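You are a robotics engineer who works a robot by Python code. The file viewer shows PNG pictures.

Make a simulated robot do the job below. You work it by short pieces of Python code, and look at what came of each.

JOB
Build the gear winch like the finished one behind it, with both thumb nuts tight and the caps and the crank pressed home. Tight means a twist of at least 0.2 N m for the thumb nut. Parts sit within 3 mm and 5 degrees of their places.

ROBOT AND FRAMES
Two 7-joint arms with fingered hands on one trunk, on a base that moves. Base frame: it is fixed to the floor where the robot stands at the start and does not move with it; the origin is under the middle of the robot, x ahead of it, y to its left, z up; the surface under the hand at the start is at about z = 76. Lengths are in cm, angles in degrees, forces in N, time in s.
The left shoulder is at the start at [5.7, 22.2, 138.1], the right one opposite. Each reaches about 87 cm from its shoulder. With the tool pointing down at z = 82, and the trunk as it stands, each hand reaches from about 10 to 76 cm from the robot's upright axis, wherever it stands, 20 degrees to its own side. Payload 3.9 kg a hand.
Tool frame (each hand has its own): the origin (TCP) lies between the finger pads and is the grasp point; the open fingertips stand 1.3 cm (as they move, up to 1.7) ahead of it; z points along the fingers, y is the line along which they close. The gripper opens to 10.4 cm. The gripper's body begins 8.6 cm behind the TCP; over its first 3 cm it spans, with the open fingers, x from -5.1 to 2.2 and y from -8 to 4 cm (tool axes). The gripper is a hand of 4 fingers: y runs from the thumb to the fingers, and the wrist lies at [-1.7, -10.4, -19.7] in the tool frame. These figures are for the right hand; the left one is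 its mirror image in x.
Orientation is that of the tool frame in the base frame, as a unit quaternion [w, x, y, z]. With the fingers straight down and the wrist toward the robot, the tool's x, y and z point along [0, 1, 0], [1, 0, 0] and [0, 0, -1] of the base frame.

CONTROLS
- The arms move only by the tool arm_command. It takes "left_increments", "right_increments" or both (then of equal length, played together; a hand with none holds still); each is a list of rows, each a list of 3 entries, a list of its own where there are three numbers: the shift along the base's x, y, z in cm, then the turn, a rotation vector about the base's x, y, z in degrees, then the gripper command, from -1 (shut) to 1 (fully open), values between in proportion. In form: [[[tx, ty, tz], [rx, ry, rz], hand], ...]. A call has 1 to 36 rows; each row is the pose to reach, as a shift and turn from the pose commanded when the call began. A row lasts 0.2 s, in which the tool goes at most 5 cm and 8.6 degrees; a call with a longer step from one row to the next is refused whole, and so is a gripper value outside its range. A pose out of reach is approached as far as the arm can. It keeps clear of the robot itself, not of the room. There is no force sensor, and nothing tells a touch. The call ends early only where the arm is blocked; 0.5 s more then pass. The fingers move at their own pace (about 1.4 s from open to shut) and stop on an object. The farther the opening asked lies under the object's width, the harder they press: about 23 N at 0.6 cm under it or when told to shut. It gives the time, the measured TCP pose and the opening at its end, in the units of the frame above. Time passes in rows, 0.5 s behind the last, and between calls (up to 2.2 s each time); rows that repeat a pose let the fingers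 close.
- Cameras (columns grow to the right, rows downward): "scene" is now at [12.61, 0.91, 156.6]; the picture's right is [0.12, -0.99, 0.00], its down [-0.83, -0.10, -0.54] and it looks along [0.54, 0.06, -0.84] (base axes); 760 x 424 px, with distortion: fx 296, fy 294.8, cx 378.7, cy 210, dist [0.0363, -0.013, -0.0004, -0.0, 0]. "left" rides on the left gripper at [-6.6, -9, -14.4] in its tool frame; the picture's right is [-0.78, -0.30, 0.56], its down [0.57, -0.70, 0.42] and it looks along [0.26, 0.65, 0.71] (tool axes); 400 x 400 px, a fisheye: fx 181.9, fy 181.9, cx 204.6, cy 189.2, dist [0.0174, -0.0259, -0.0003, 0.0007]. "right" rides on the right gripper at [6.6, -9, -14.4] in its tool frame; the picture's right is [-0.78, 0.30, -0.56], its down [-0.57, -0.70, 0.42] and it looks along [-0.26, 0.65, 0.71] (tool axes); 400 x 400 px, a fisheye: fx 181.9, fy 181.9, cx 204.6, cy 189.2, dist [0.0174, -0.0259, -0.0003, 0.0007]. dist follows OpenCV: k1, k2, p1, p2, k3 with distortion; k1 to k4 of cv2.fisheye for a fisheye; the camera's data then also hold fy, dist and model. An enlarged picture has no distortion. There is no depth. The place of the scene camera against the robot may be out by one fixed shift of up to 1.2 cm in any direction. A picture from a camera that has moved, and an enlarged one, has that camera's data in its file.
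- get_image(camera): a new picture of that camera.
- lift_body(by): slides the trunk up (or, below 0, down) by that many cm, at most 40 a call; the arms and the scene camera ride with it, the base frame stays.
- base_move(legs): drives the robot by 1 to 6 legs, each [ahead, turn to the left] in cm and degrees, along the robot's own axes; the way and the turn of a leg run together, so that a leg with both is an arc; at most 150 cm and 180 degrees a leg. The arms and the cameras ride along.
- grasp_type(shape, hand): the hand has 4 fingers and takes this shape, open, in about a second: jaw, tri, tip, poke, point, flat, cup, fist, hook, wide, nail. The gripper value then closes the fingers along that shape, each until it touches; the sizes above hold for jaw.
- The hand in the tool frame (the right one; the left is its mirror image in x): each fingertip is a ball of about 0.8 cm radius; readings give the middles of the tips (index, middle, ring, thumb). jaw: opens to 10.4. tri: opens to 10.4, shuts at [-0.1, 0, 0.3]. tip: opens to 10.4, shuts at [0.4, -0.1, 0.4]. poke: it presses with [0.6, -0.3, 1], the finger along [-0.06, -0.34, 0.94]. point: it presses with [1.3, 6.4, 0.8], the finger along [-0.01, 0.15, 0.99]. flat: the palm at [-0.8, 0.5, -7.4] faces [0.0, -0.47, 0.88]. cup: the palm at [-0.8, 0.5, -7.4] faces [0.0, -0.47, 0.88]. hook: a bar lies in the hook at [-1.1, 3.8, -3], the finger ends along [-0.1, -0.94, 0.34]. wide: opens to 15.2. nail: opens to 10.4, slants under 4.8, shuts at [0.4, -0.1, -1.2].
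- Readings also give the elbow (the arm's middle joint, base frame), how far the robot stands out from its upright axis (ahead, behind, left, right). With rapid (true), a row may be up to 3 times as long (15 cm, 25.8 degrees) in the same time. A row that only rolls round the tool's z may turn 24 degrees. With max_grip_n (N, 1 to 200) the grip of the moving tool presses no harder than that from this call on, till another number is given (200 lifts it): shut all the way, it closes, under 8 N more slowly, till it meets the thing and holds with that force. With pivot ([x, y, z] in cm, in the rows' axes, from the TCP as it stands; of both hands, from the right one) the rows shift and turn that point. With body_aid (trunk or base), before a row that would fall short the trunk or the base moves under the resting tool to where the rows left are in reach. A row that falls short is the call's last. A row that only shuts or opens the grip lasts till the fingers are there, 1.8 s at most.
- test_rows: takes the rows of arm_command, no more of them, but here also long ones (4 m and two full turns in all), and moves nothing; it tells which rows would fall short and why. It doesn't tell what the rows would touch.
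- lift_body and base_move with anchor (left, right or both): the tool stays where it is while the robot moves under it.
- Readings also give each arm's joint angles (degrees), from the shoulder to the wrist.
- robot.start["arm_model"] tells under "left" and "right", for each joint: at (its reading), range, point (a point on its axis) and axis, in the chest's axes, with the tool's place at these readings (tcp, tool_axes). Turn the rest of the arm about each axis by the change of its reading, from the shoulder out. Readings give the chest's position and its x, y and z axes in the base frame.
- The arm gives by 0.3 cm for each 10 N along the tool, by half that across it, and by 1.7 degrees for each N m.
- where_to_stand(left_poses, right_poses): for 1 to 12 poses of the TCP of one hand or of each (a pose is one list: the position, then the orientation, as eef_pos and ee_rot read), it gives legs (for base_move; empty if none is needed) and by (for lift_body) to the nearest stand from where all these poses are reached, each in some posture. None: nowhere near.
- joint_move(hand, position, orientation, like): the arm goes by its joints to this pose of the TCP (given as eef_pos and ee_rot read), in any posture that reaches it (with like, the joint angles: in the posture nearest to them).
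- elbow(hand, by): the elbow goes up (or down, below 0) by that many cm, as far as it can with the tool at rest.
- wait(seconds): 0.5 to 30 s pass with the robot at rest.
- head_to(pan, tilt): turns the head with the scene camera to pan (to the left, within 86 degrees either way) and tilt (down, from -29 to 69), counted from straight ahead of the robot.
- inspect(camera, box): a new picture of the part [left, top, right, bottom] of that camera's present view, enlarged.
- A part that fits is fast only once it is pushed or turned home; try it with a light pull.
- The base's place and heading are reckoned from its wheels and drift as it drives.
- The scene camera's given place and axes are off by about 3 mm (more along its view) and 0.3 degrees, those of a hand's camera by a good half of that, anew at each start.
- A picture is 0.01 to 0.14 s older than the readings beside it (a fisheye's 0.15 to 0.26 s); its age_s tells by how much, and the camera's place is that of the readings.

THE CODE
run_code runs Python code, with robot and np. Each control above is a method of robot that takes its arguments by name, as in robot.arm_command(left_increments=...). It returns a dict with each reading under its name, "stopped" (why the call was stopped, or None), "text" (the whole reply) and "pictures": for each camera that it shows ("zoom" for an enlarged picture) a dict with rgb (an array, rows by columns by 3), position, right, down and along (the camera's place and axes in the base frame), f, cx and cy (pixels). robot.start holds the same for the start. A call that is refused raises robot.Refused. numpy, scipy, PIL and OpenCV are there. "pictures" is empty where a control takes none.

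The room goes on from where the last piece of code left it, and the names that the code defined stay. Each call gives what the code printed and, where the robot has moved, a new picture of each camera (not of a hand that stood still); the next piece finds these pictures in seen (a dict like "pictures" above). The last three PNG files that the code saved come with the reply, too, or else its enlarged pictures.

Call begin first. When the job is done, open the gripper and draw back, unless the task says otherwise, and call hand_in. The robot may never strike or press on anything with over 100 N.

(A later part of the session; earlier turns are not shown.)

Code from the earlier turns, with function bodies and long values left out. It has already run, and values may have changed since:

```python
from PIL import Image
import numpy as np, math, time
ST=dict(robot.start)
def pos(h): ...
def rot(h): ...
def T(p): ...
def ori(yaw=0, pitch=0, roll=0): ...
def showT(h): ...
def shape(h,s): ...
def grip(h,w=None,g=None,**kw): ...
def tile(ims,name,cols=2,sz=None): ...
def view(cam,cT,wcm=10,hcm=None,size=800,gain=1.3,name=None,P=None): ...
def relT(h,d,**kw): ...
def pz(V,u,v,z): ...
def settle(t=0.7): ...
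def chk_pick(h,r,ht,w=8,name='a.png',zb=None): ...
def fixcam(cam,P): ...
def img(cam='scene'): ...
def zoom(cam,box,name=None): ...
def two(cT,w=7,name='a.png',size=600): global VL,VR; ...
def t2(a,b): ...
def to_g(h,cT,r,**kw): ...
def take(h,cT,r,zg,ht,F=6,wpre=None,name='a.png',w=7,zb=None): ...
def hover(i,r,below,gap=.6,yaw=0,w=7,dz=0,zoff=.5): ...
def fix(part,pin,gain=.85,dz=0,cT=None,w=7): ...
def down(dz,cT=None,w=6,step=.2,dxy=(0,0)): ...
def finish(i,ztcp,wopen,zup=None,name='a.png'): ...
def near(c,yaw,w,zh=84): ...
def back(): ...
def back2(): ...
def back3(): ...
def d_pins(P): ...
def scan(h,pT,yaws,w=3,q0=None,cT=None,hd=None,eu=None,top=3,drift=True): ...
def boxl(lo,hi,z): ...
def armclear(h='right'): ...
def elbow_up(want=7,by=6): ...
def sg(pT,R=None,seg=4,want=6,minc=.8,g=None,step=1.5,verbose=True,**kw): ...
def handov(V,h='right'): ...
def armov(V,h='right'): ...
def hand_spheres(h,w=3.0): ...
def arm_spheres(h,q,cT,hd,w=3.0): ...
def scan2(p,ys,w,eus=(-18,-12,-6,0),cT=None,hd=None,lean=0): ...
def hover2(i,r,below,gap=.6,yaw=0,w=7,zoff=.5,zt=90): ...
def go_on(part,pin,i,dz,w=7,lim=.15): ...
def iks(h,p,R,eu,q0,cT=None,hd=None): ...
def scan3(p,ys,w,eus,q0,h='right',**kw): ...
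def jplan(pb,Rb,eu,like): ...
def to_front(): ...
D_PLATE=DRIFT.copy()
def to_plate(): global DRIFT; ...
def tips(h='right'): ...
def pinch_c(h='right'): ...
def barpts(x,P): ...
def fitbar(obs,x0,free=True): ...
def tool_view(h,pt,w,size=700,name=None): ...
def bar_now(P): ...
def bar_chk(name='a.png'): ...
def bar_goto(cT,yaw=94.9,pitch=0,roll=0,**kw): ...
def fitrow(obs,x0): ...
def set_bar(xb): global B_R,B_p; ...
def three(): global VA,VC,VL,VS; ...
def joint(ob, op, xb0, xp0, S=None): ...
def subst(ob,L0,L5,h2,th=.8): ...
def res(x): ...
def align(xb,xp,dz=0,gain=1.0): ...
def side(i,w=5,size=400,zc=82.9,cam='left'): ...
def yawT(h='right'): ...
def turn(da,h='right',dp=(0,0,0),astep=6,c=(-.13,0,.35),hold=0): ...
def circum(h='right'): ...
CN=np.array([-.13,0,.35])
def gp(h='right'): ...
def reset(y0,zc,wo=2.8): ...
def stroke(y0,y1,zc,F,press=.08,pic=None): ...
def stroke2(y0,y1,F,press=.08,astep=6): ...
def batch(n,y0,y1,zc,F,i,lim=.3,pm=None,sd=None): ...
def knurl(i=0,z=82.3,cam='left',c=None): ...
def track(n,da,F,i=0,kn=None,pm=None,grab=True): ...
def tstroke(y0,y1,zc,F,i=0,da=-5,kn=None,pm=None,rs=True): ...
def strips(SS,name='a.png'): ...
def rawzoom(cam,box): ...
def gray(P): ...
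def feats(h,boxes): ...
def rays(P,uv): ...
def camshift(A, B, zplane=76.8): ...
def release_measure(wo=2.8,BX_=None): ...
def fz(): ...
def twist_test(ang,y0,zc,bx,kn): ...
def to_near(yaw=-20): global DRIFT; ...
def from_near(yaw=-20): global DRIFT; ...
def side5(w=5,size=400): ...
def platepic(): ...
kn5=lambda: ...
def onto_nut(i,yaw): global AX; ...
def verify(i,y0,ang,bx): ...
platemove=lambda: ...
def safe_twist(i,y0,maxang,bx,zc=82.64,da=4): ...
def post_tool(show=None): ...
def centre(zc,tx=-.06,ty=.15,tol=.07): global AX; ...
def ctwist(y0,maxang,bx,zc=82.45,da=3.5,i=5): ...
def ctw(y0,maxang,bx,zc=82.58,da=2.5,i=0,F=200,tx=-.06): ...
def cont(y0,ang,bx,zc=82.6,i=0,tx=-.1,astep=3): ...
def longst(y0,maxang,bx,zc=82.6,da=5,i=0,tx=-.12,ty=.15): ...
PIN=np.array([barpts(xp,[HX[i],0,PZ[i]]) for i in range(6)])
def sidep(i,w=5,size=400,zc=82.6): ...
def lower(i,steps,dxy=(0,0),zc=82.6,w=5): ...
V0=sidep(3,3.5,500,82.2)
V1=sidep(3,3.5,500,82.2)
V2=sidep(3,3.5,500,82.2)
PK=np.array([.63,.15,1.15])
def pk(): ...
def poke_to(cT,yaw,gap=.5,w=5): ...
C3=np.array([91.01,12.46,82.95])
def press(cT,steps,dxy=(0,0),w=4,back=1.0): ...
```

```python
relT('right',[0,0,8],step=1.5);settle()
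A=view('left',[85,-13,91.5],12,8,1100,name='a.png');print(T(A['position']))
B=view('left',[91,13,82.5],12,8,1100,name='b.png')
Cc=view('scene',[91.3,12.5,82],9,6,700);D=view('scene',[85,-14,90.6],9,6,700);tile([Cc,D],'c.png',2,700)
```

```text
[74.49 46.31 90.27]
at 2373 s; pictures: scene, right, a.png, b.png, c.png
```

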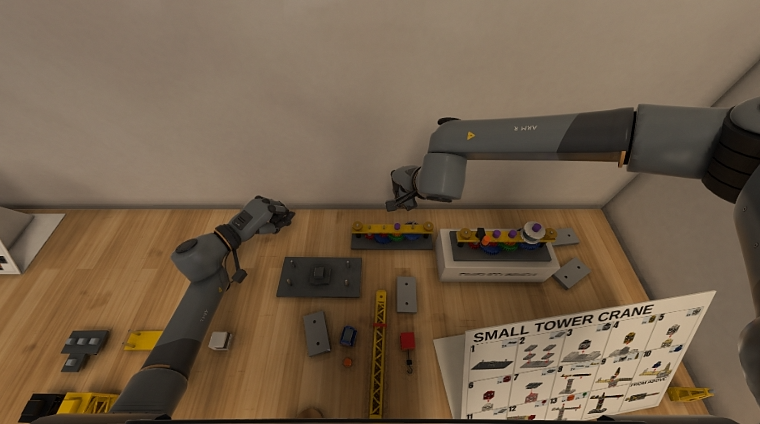

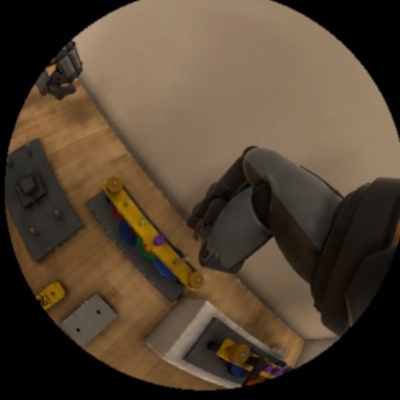

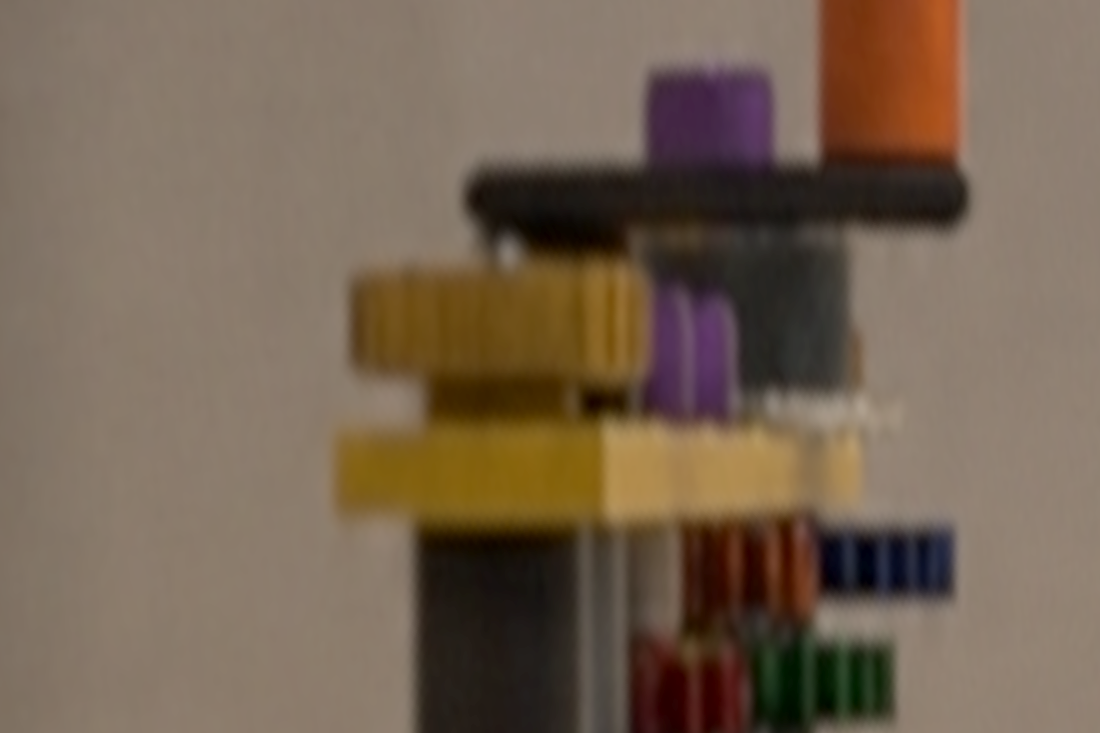

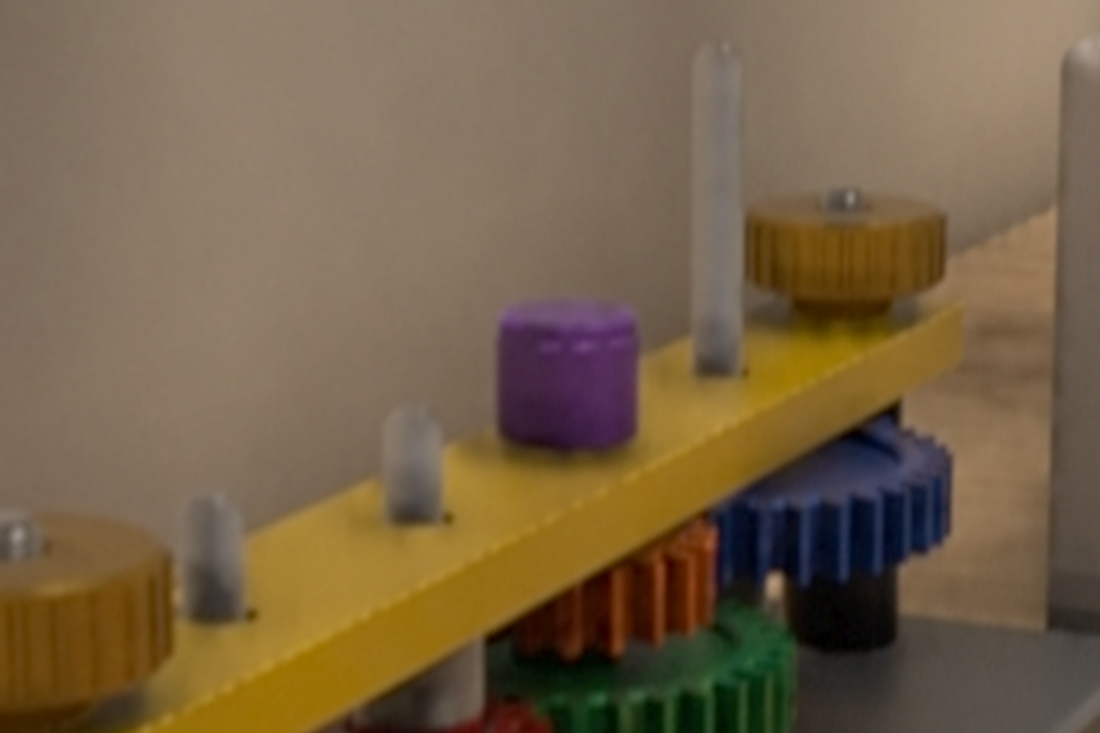

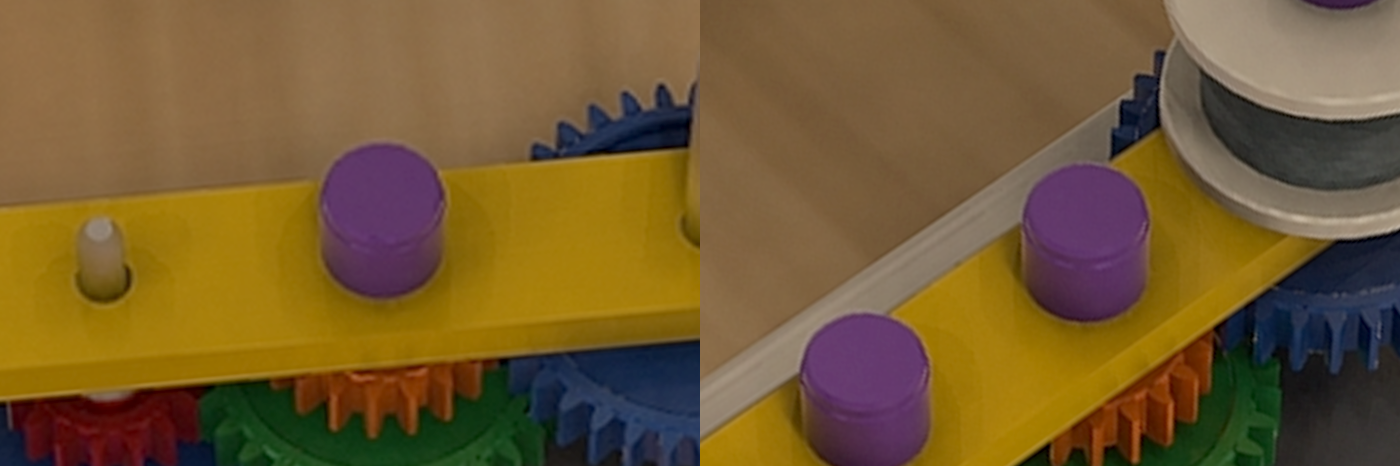

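```python
def pull_test(cT,r,yaw,zc,F=5,up=.45,wopen=2.4,w=4):
    R=ori(yaw);grip('right',wopen);tg=np.array([cT[0],cT[1],zc])
    sg(tg+[0,0,5]-T(R.apply(CN)),R,seg=6,step=2,verbose=False);settle()
    to_g('right',tg+[0,0,1.6],r,step=1);settle();to_g('right',tg,r,step=.4);settle()
    sv=lambda:view('left',[cT[0],cT[1],zc],w,w,400)
    Vs=[sv()];grip('right',g=-1,max_grip_n=F);settle();Vs.append(sv());z0=T(pos('right'))[2];print(ST['right_opening'])
    relT('right',[0,0,up],step=.1);settle();Vs.append(sv());print('rose',T(pos('right'))[2]-z0,ST['right_opening'])
    relT('right',[0,0,-up],step=.15);grip('right',wopen);settle();Vs.append(sv());tile(Vs,'a.png',4,400)
shape('right','tri');pull_test([91.0,12.5],.78,10,82.55)
```

```text
0.43
rose 0.27000000000001023 0.61
at 2389 s; pictures: scene, right, a.png
```

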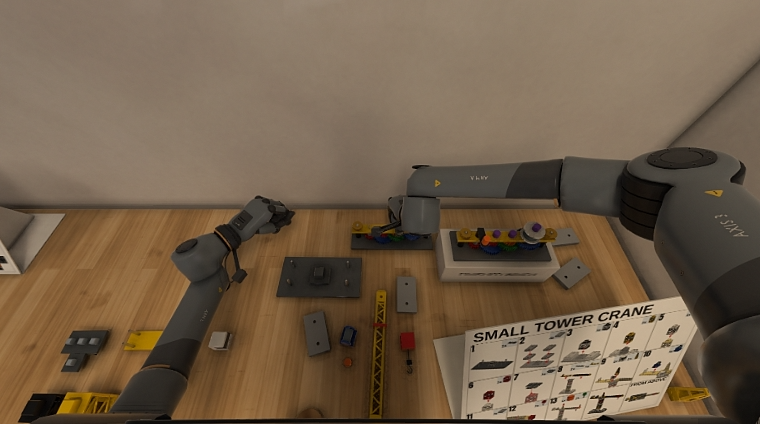

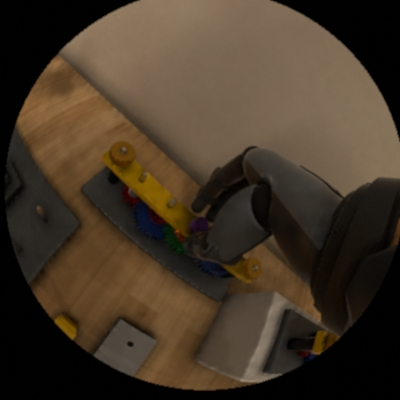

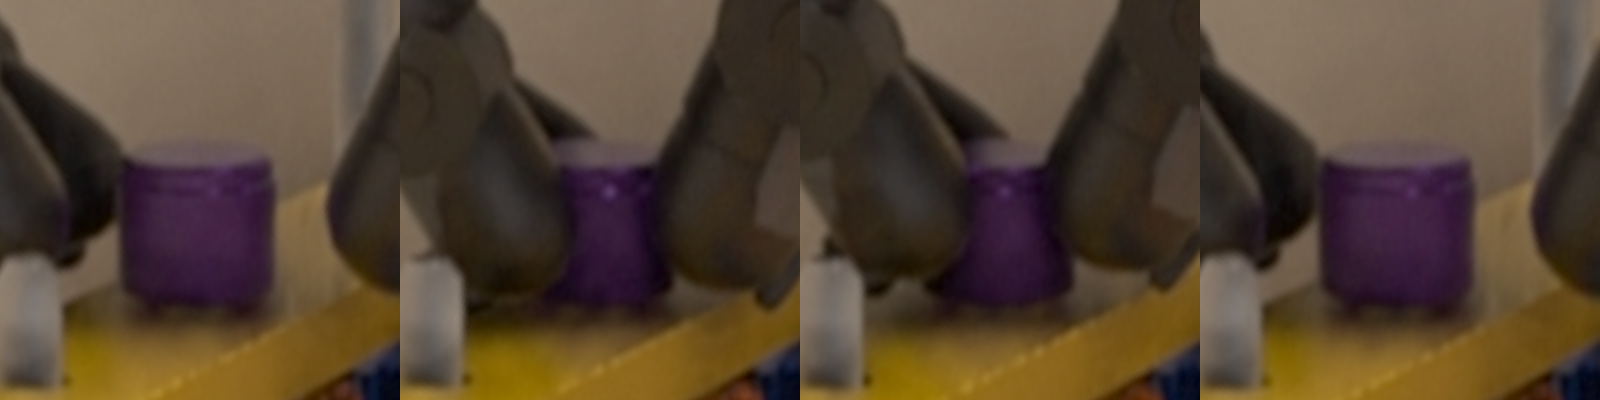

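```python
relT('right',[0,0,9],step=1.5);grip('right',2.6)
to_front();DRIFT=np.array([0,1.1,0]) if len(D_PLATE)==3 else np.array([0,1.1])
sg([40.2,-34.5,92],ori(-80),seg=6,step=2.5,verbose=False);sg([40.1,-34.6,83],ori(-80),seg=5,step=2);settle();showT('right')
V=view('right',[40,-34.7,77.2],10,10,700,name='a.png')
```

```text
[14.16 15.27  1.1 ]
right T [ 66.45 -12.34 111.92] ypr [-59.82  -0.48  -0.31] open 2.55 J [76.2, 80.0, -79.8, 112.0, -119.6, 90.7, -68.0] elbowT [ 39.24 -30.24 142.61] chestT [ 14.43  15.53 136.53]
arm-sheet [25.0, 26.0, 27.3, 28.7] [(11.8, 'rwall', 'elbow'), (13.8, 'sheet', 'hand0'), (28.3, 'tower', 'hand1')]
arm-sheet [28.0, 27.5, 27.5] [(12.1, 'rwall', 'elbow'), (18.8, 'sheet', 'hand0'), (20.8, 'tower', 'hand0')]
right T [ 42.99 -34.21 104.08] ypr [-84.74   0.1   -0.13] open 2.55 J [57.5, 125.2, -95.5, 131.5, -129.0, 65.7, -55.1] elbowT [ 18.63 -32.77 148.88] chestT [ 14.11  15.39 136.56]
arm-sheet [18.1, 15.9] [(9.4, 'rwall', 'elbow'), (11.4, 'stand', 'hand0'), (11.5, 'sheet', 'hand0')]
right T [ 40.14 -34.75  82.99] ypr [-79.88   0.04   0.23] open 2.55 J [41.2, 87.7, -106.0, 106.2, -154.7, 56.4, -25.1] elbowT [ 30.87 -33.99 135.25] chestT [ 14.1   15.38 136.6 ]
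at 2412 s; pictures: scene, right, left, a.png
```

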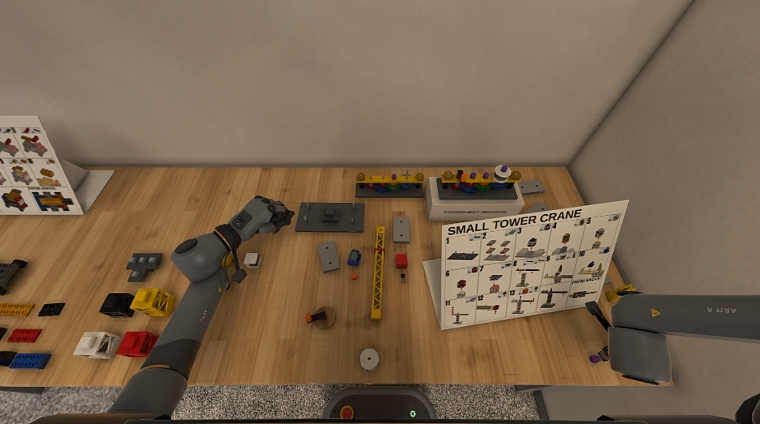

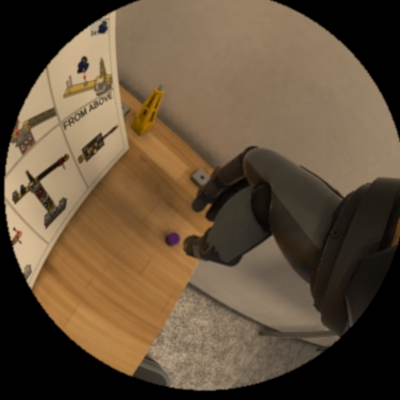

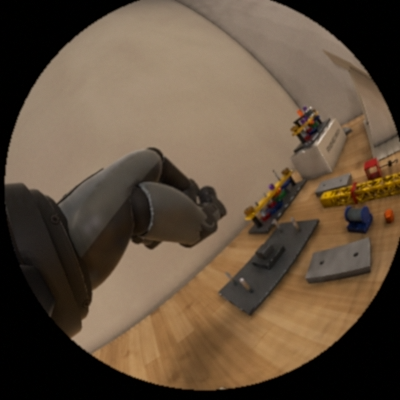

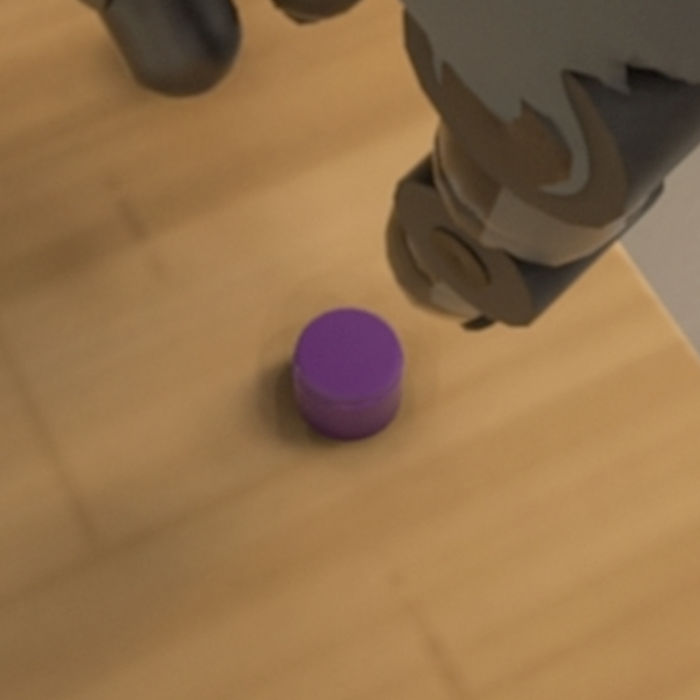

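```python
CB=pz(V,348,355,77.3);print(CB)
to_g('right',[CB[0],CB[1],80],.78,step=1);settle()
to_g('right',[CB[0],CB[1],78.5],.78,step=.6);settle();showT('right')
V=chk_pick('right',.78,1.3,7)
```

```text
[ 40.08 -34.58  77.3 ]
right T [ 40.29 -34.42  78.98] ypr [-79.88   0.02   0.11] open 2.55 J [39.4, 79.5, -107.3, 98.3, -155.7, 55.2, -21.6] elbowT [ 33.01 -33.38 131.79] chestT [ 14.1   15.54 136.4 ]
gpoint [ 40.17 -34.59  78.63] px [399.5  374.36]
at 2416 s; pictures: scene, right, a.png
```

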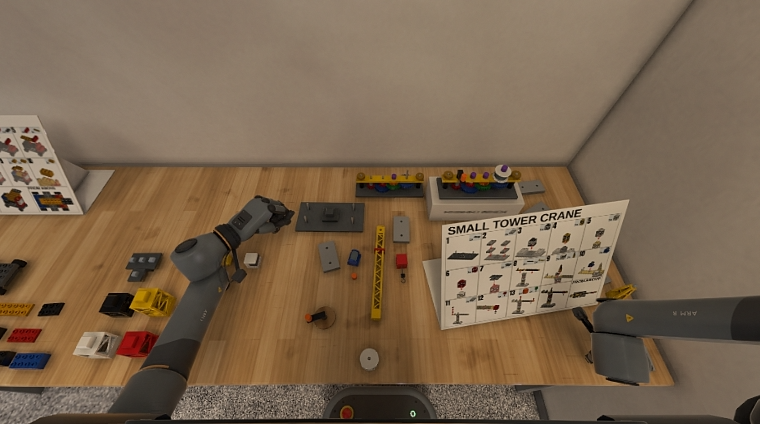

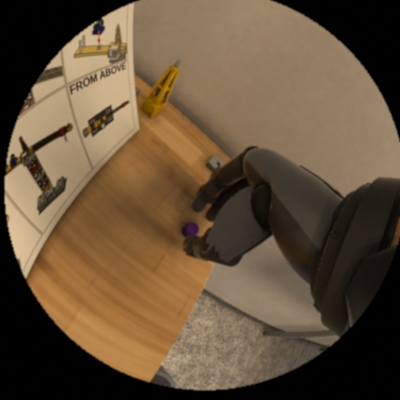

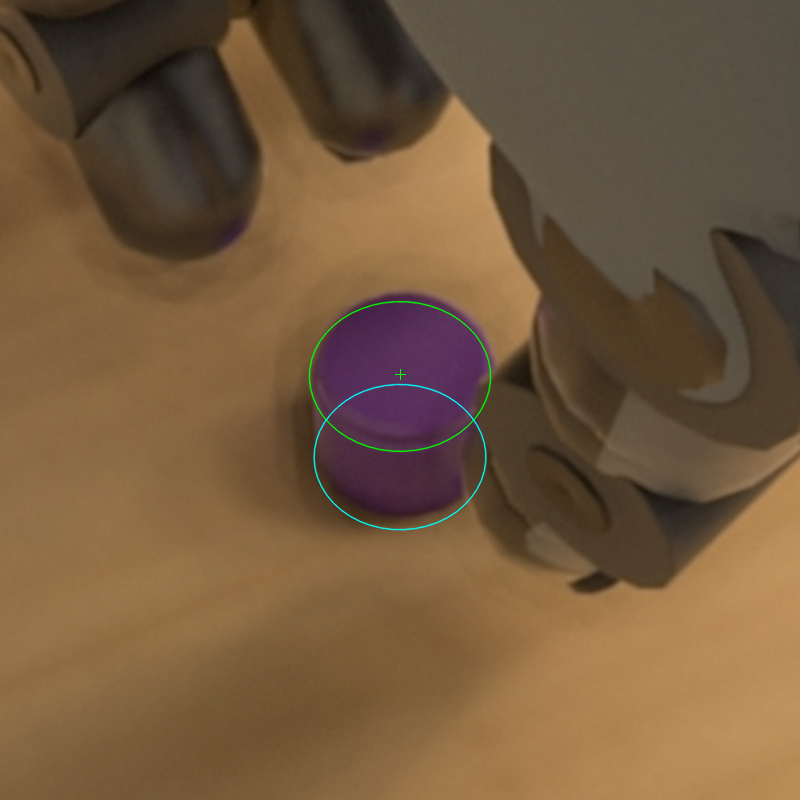

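```python
CB=pz(V,402,366,77.35);print(CB)
take('right',CB,.78,76.99,1.3,F=7,wpre=2.2,name='b.png',w=6)
relT('right',[0,0,3],step=.7);settle();print(ST['right_opening'],ST['right_fingertips'])
assert .4<ST['right_opening']<1.1
sg([42,-34,92],ori(-82),seg=6,step=2.2,verbose=False)
to_plate();print(ST['right_opening'])
PIN[:,1]+=.3
hover2(2,.78,0.95,gap=.7,yaw=10,w=6,zoff=.6,zt=92)
```

```text
[ 40.13 -34.63  77.35]
residual [-0.01  0.08 -0.03]
gpoint [ 40.14 -34.71  77.02] px [399.5  367.68]
open 0.63 [[0.8, 1.1, 0.39], [-1.06, 1.0, 0.38], [-3.03, -0.55, -6.25], [0.02, -1.37, 0.29]]
gpoint [ 40.14 -34.71  77.02] px [399.5  367.68]
0.53 [[0.8, 1.1, 0.39], [-1.06, 1.0, 0.38], [-3.03, -0.37, -6.42], [0.02, -1.37, 0.29]]
arm-sheet [27.3, 26.0, 25.1, 24.6] [(7.6, 'sheet', 'hand1'), (14.1, 'rwall', 'elbow'), (21.1, 'model', 'hand0')]
[35.68 15.92  0.8 ]
left T [91.53 40.72 86.43] ypr [-38.57  45.26   0.29] open 0.0 J [-1.5, 18.9, -0.3, 65.8, -57.6, 48.7, 64.1] elbowT [ 44.04  47.76 103.82] chestT [ 35.65  15.96 131.65]
arm-sheet [24.6, 23.0, 21.9] [(9.6, 'model', 'hand1'), (11.0, 'back', 'hand5'), (14.5, 'ped', 'hand1')]
0.68
right T [91.02 16.17 84.52] ypr [10.15 -0.09 -0.07] open 0.39 J [64.3, 34.8, -88.0, 83.0, -146.3, 50.4, -102.5] elbowT [ 70.73 -14.69 122.71] chestT [ 35.63  15.96 131.65]
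[(7.9, 'back', 'hand9'), (11.7, 'ped', 'hand11'), (13.4, 'model', 'hand16')]
cams [74.47 46.16 90.2 ] [81.   20.8  99.17]
at 2448 s; pictures: scene, right, left, b.png, a.png
```

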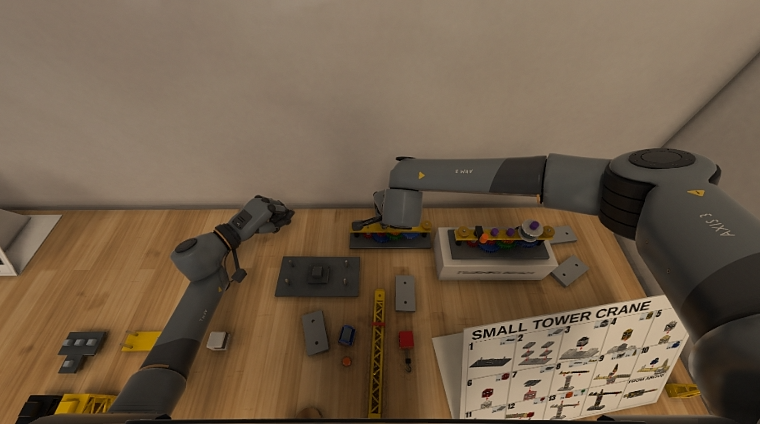

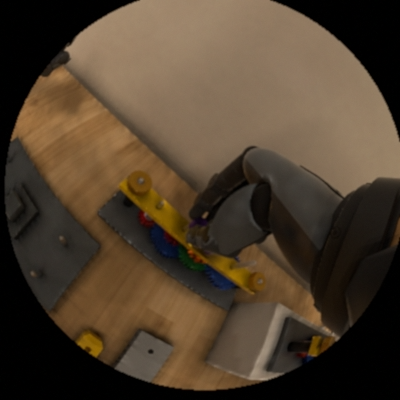

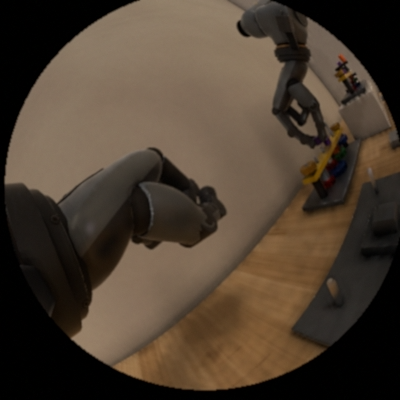

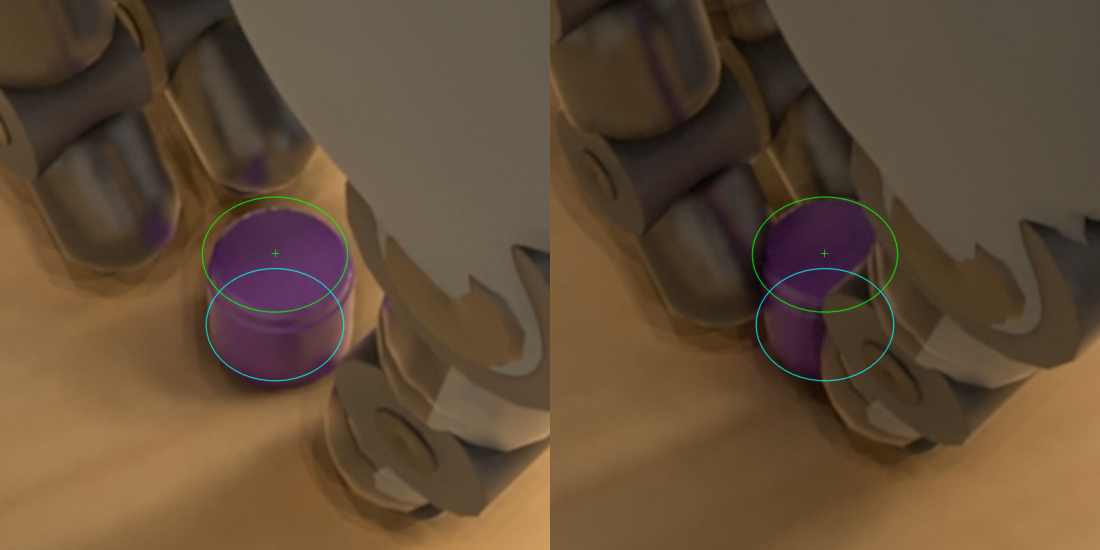

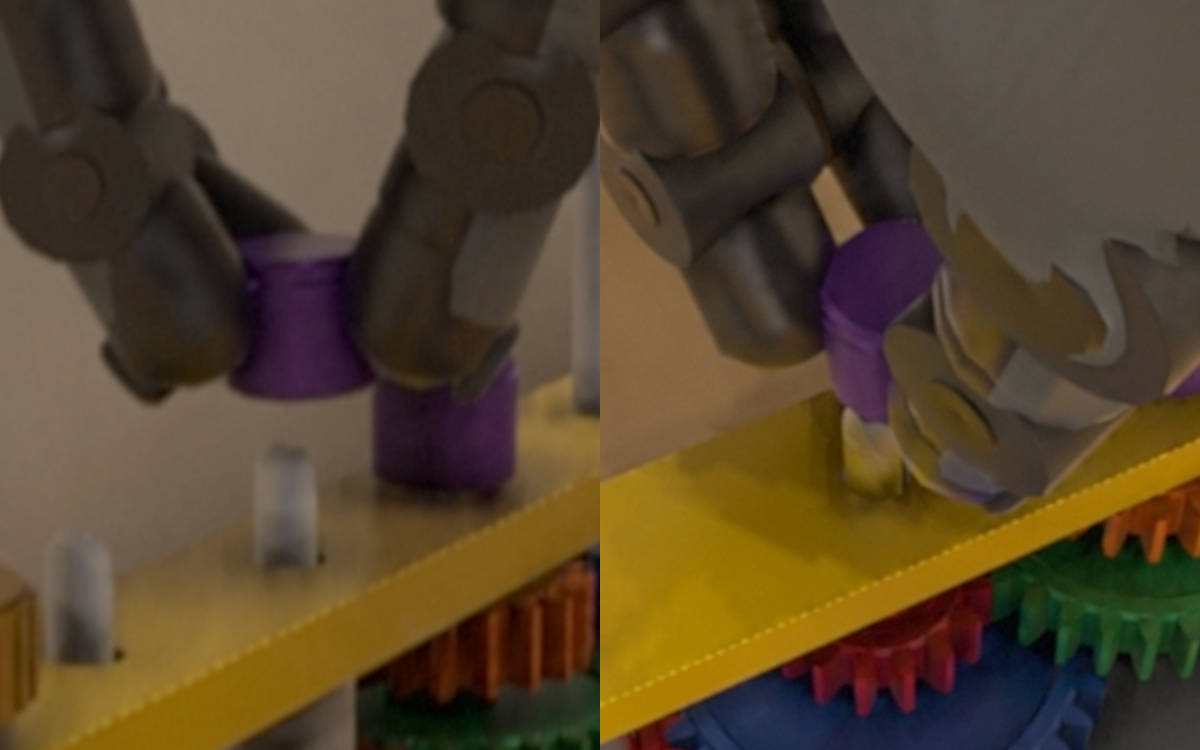

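```python
top,e1=t2((301,247),(900,281));pb,e2=t2((287,560),(873,478));print(top,e1,pb,e2)
fix(top,pb,gain=1.0,dz=-.2,cT=PIN[2]+[0,0,.3],w=5)
```

```text
[91.14 15.93 84.51] 0.06 [91.07 16.31 81.37] 0.03
offset [-0.07  0.38  0.  ]
moved [-0.05  0.33 -0.13]
cams [74.47 46.16 90.2 ] [81.   21.28 98.93]
at 2449 s; pictures: scene, right, a.png
```

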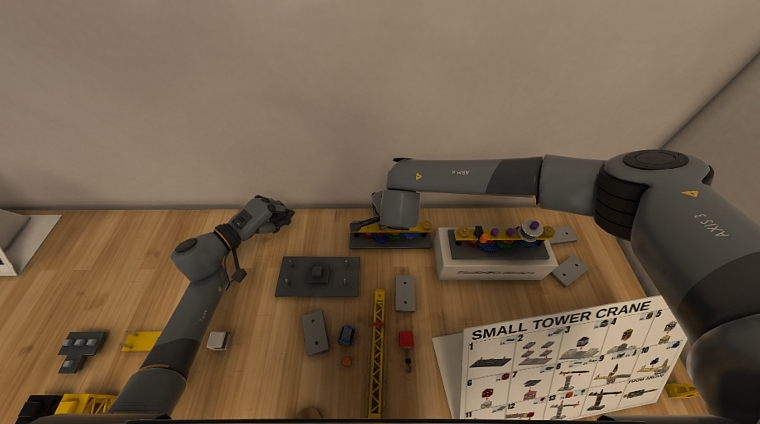

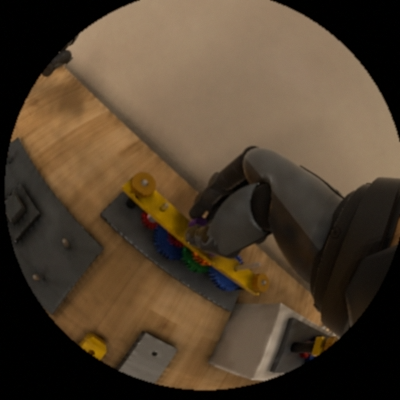

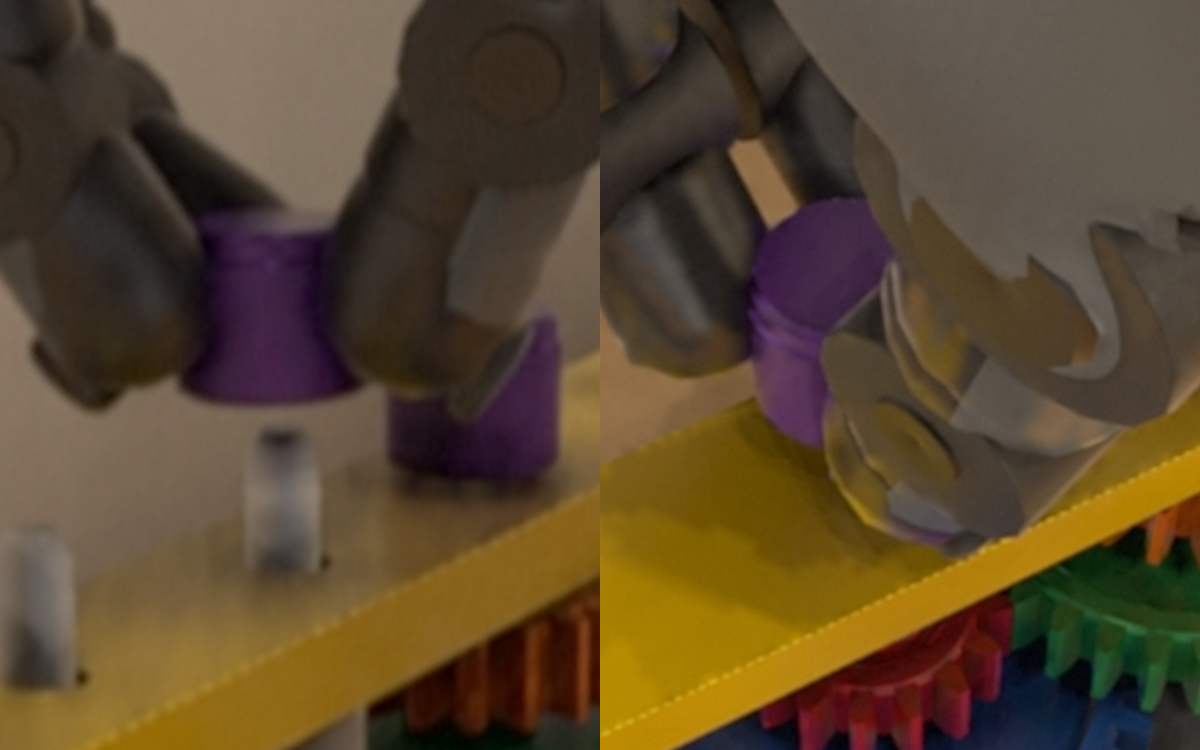

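```python
p0=T(pos('right'));relT('right',[.02,-.16,0],nmin=2);settle();print(T(pos('right'))-p0);two(PIN[2]+[0,0,.3],5,size=450)
```

```text
[-0.15 -0.12  0.  ]
cams [74.46 46.16 90.2 ] [81.05 20.95 98.94]
at 2451 s; pictures: scene, a.png
```

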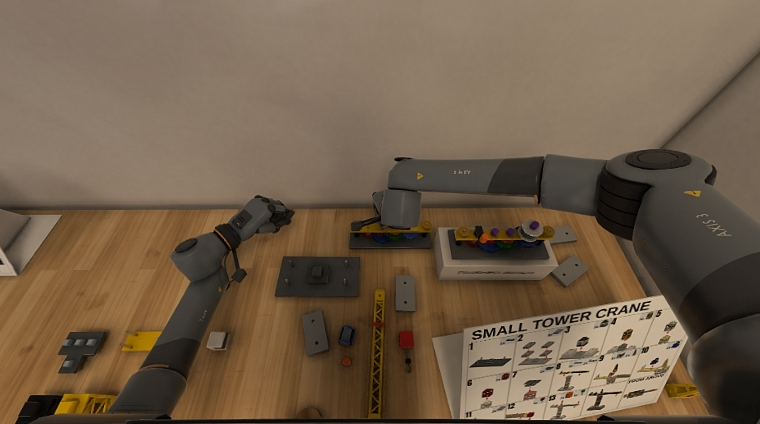

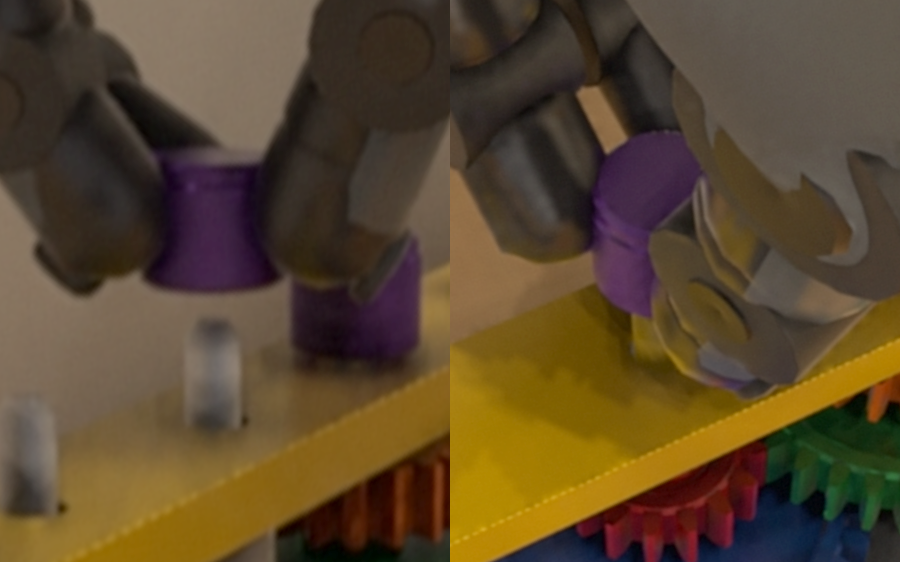

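```python
relT('right',[0,0,-.8],step=.12);settle();V0=sidep(2,4,400,82.4)
relT('right',[0,0,-.55],step=.12);settle();V1=sidep(2,4,400,82.4);print(T(pos('right')))
grip('right',2.4);settle();V2=sidep(2,4,400,82.4)
grip('right',g=-1,max_grip_n=5);settle();z0=T(pos('right'))[2];relT('right',[0,0,.45],step=.1);settle();V3=sidep(2,4,400,82.4);print(T(pos('right'))[2]-z0)
relT('right',[0,0,-.45],step=.15);grip('right',2.4);settle();V4=sidep(2,4,400,82.4)
tile([V0,V1,V2,V3,V4],'a.png',5,320)
```

```text
[90.92 16.42 83.02]
0.3299999999999983
at 2464 s; pictures: scene, right, a.png
```

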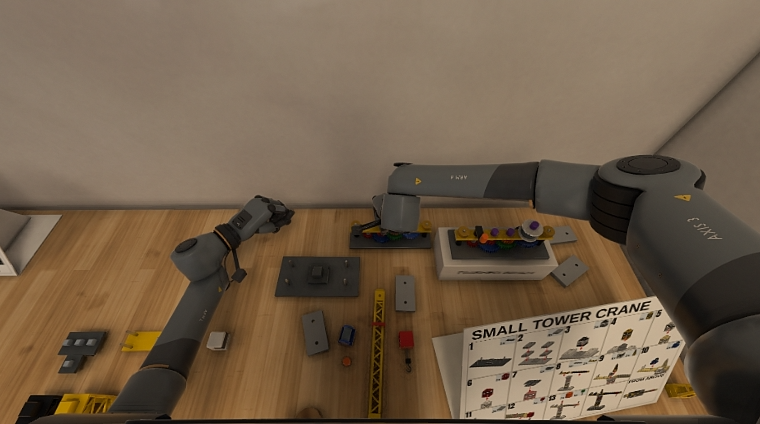

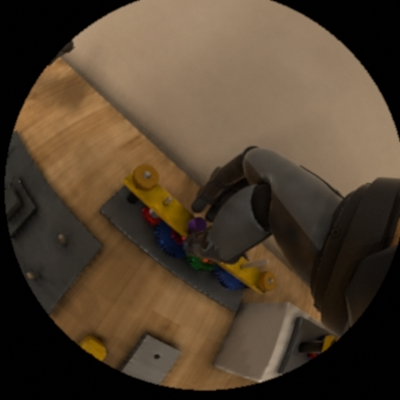

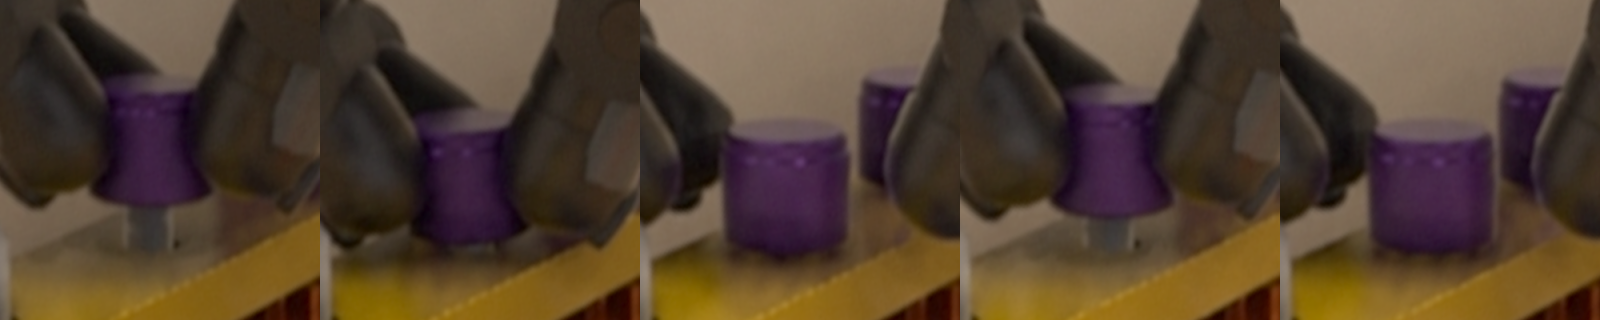

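```python
relT('right',[0,0,9],step=1.5);shape('right','poke');grip('right',g=-1,max_grip_n=200)
C2=np.array([91.07,16.31,82.85]);poke_to(C2,20)
Image.open('a.png').resize((800,500)).save('b.png')
Vs=press(C2,(.6,.45,.45),dxy=(0,0))
```

```text
[90.98 16.27 83.24]
cams [74.46 46.16 90.2 ] [80.61 18.43 99.28]
0.6 -0.23 [91.13 16.22 83.01] [0.67, -0.01, 0.3]
1.05 -0.32 [91.27 16.4  82.93] [0.71, -0.12, 0.23]
1.5 -0.34 [91.29 16.42 82.91] [0.65, -0.1, 0.31]
at 2481 s; pictures: scene, right, b.png, a.png
```

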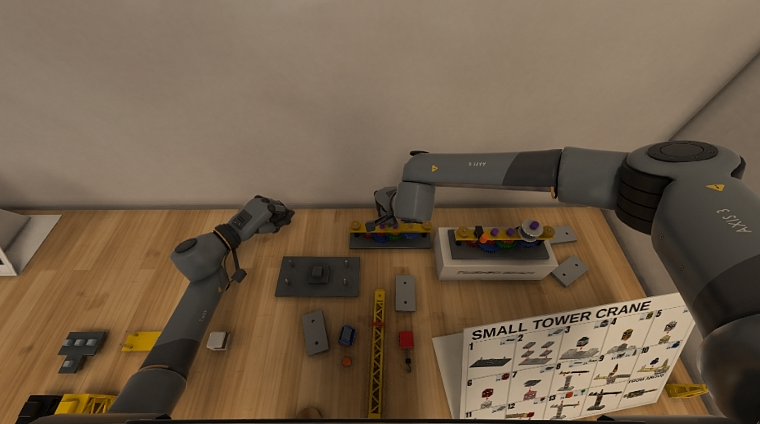

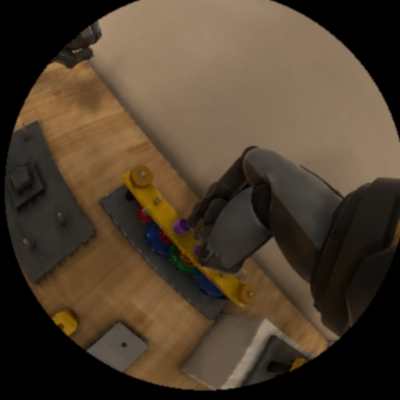

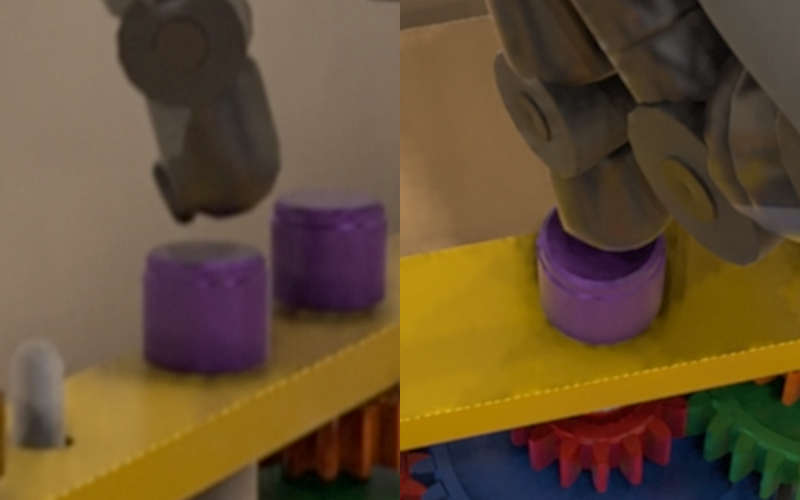

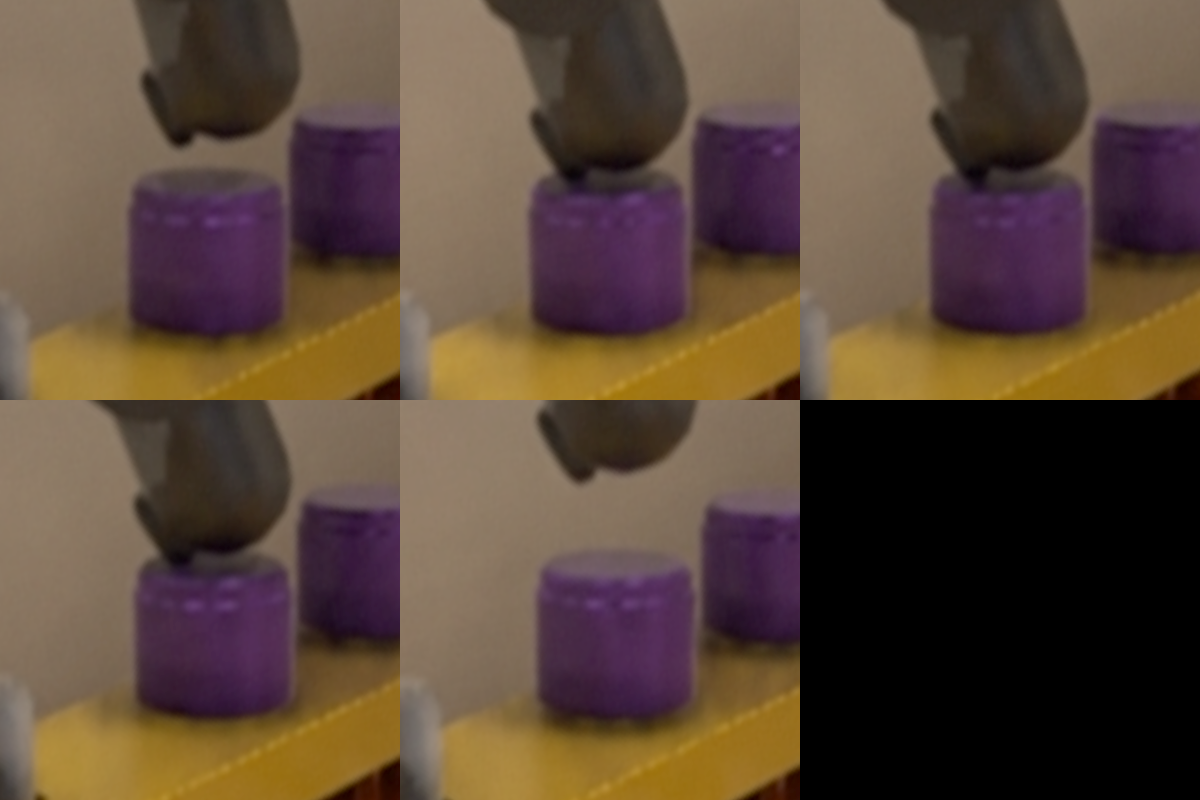

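```python
relT('right',[0,0,8],step=1.5);shape('right','tri');pull_test([91.05,16.3],.78,10,82.5)
relT('right',[0,0,9],step=1.5);grip('right',6.0)
to_near()
sg([50,17,98],ori(-20),seg=6,step=2.5);sg([38.4,18.2,88],ori(-25),seg=5,step=2);settle();showT('right')
V=view('right',[38.4,18.2,78],12,12,800,name='b.png')
```

```text
0.6
rose 0.21999999999999886 0.48
[14.15 15.36  1.1 ]
right T [ 66.78  14.85 104.84] ypr [-19.45  -0.26   0.22] open 5.98 J [74.2, 40.6, -77.9, 101.4, -135.5, 87.0, -79.7] elbowT [ 50.42 -16.29 133.99] chestT [ 14.25  15.7  136.33]
arm-sheet [21.7, 20.9, 20.7, 21.1] [(12.1, 'sheet', 'hand6'), (23.2, 'stand', 'hand1'), (31.7, 'ped', 'hand4')]
arm-sheet [20.1, 19.7, 17.9, 16.1] [(16.1, 'sheet', 'elbow'), (18.8, 'stand', 'hand1'), (35.4, 'model', 'elbow')]
right T [38.54 18.26 87.82] ypr [-24.91   0.09  -0.07] open 5.99 J [68.6, 5.8, -110.8, 104.8, -141.8, 99.4, -26.7] elbowT [ 48.45  -0.59 124.42] chestT [ 13.95  15.65 136.35]
at 2514 s; pictures: scene, right, left, a.png, b.png
```

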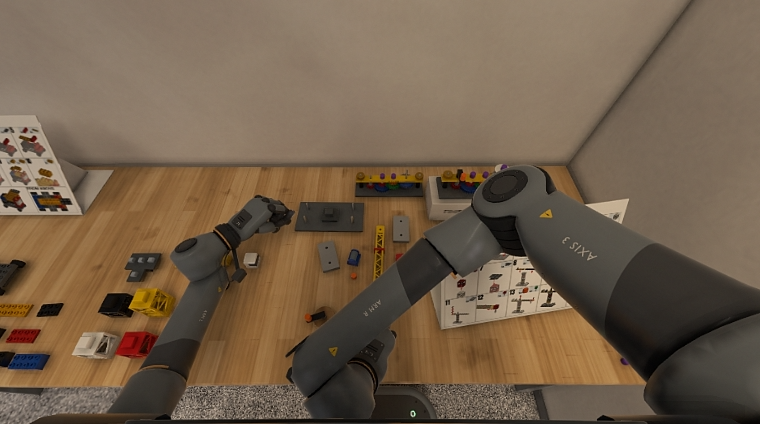

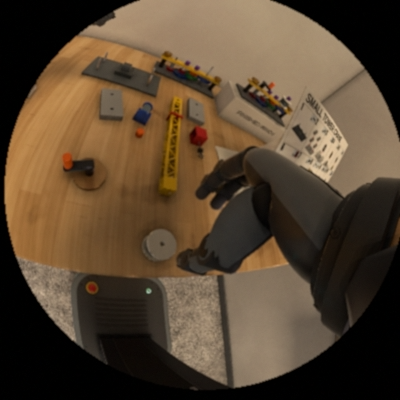

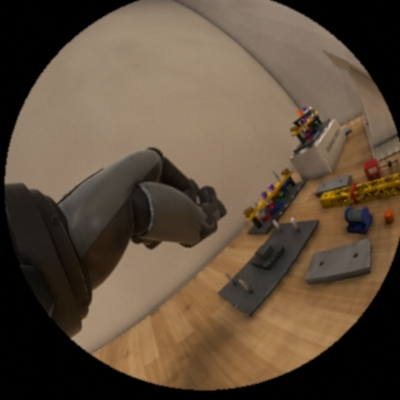

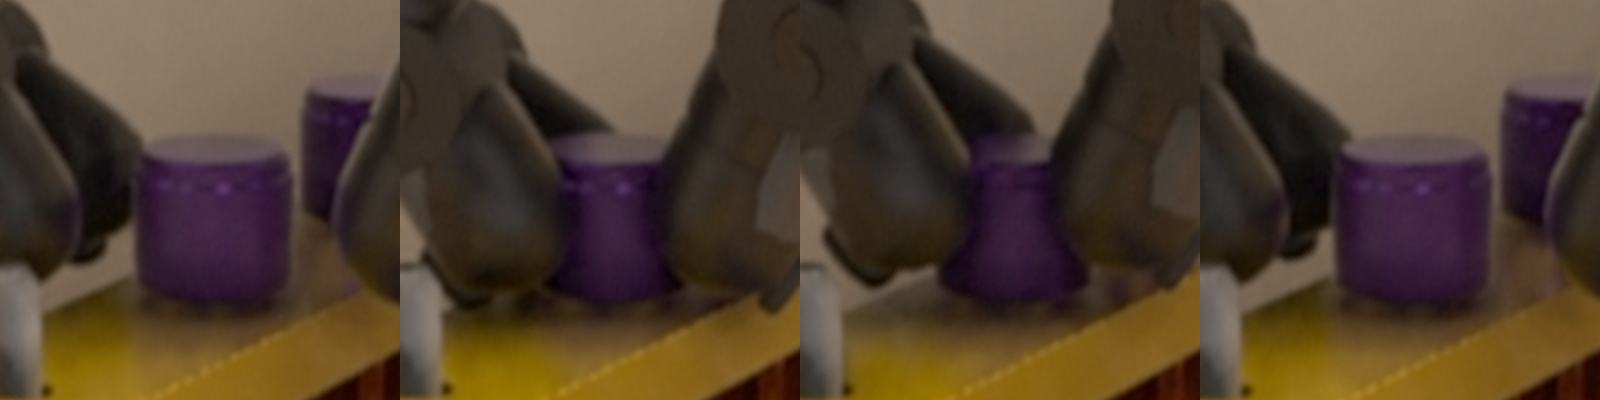

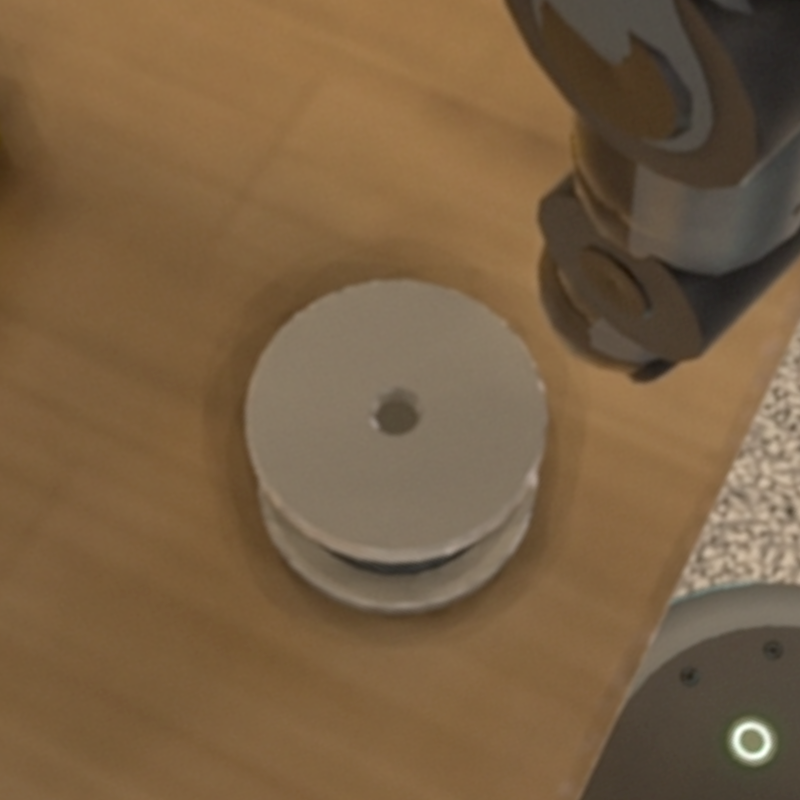

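```python
V0=V;DR=pz(V,396,411,78.8);print(DR)
R=ori(-25);to_g('right',[DR[0],DR[1],80.6],2.2,step=1);settle();showT('right')
V=view('right',[DR[0],DR[1],78],9,9,800,name='a.png')
Vs=view('scene',[48,29.5,79],12,12,700,name='b.png')
```

```text
[38.18 18.71 78.8 ]
right T [37.98 18.81 81.02] ypr [-24.91   0.09  -0.07] open 5.99 J [61.8, 0.4, -116.6, 91.7, -146.2, 92.9, -27.0] elbowT [ 46.17   0.57 120.74] chestT [ 13.95  15.65 136.35]
at 2516 s; pictures: scene, right, a.png, b.png
```

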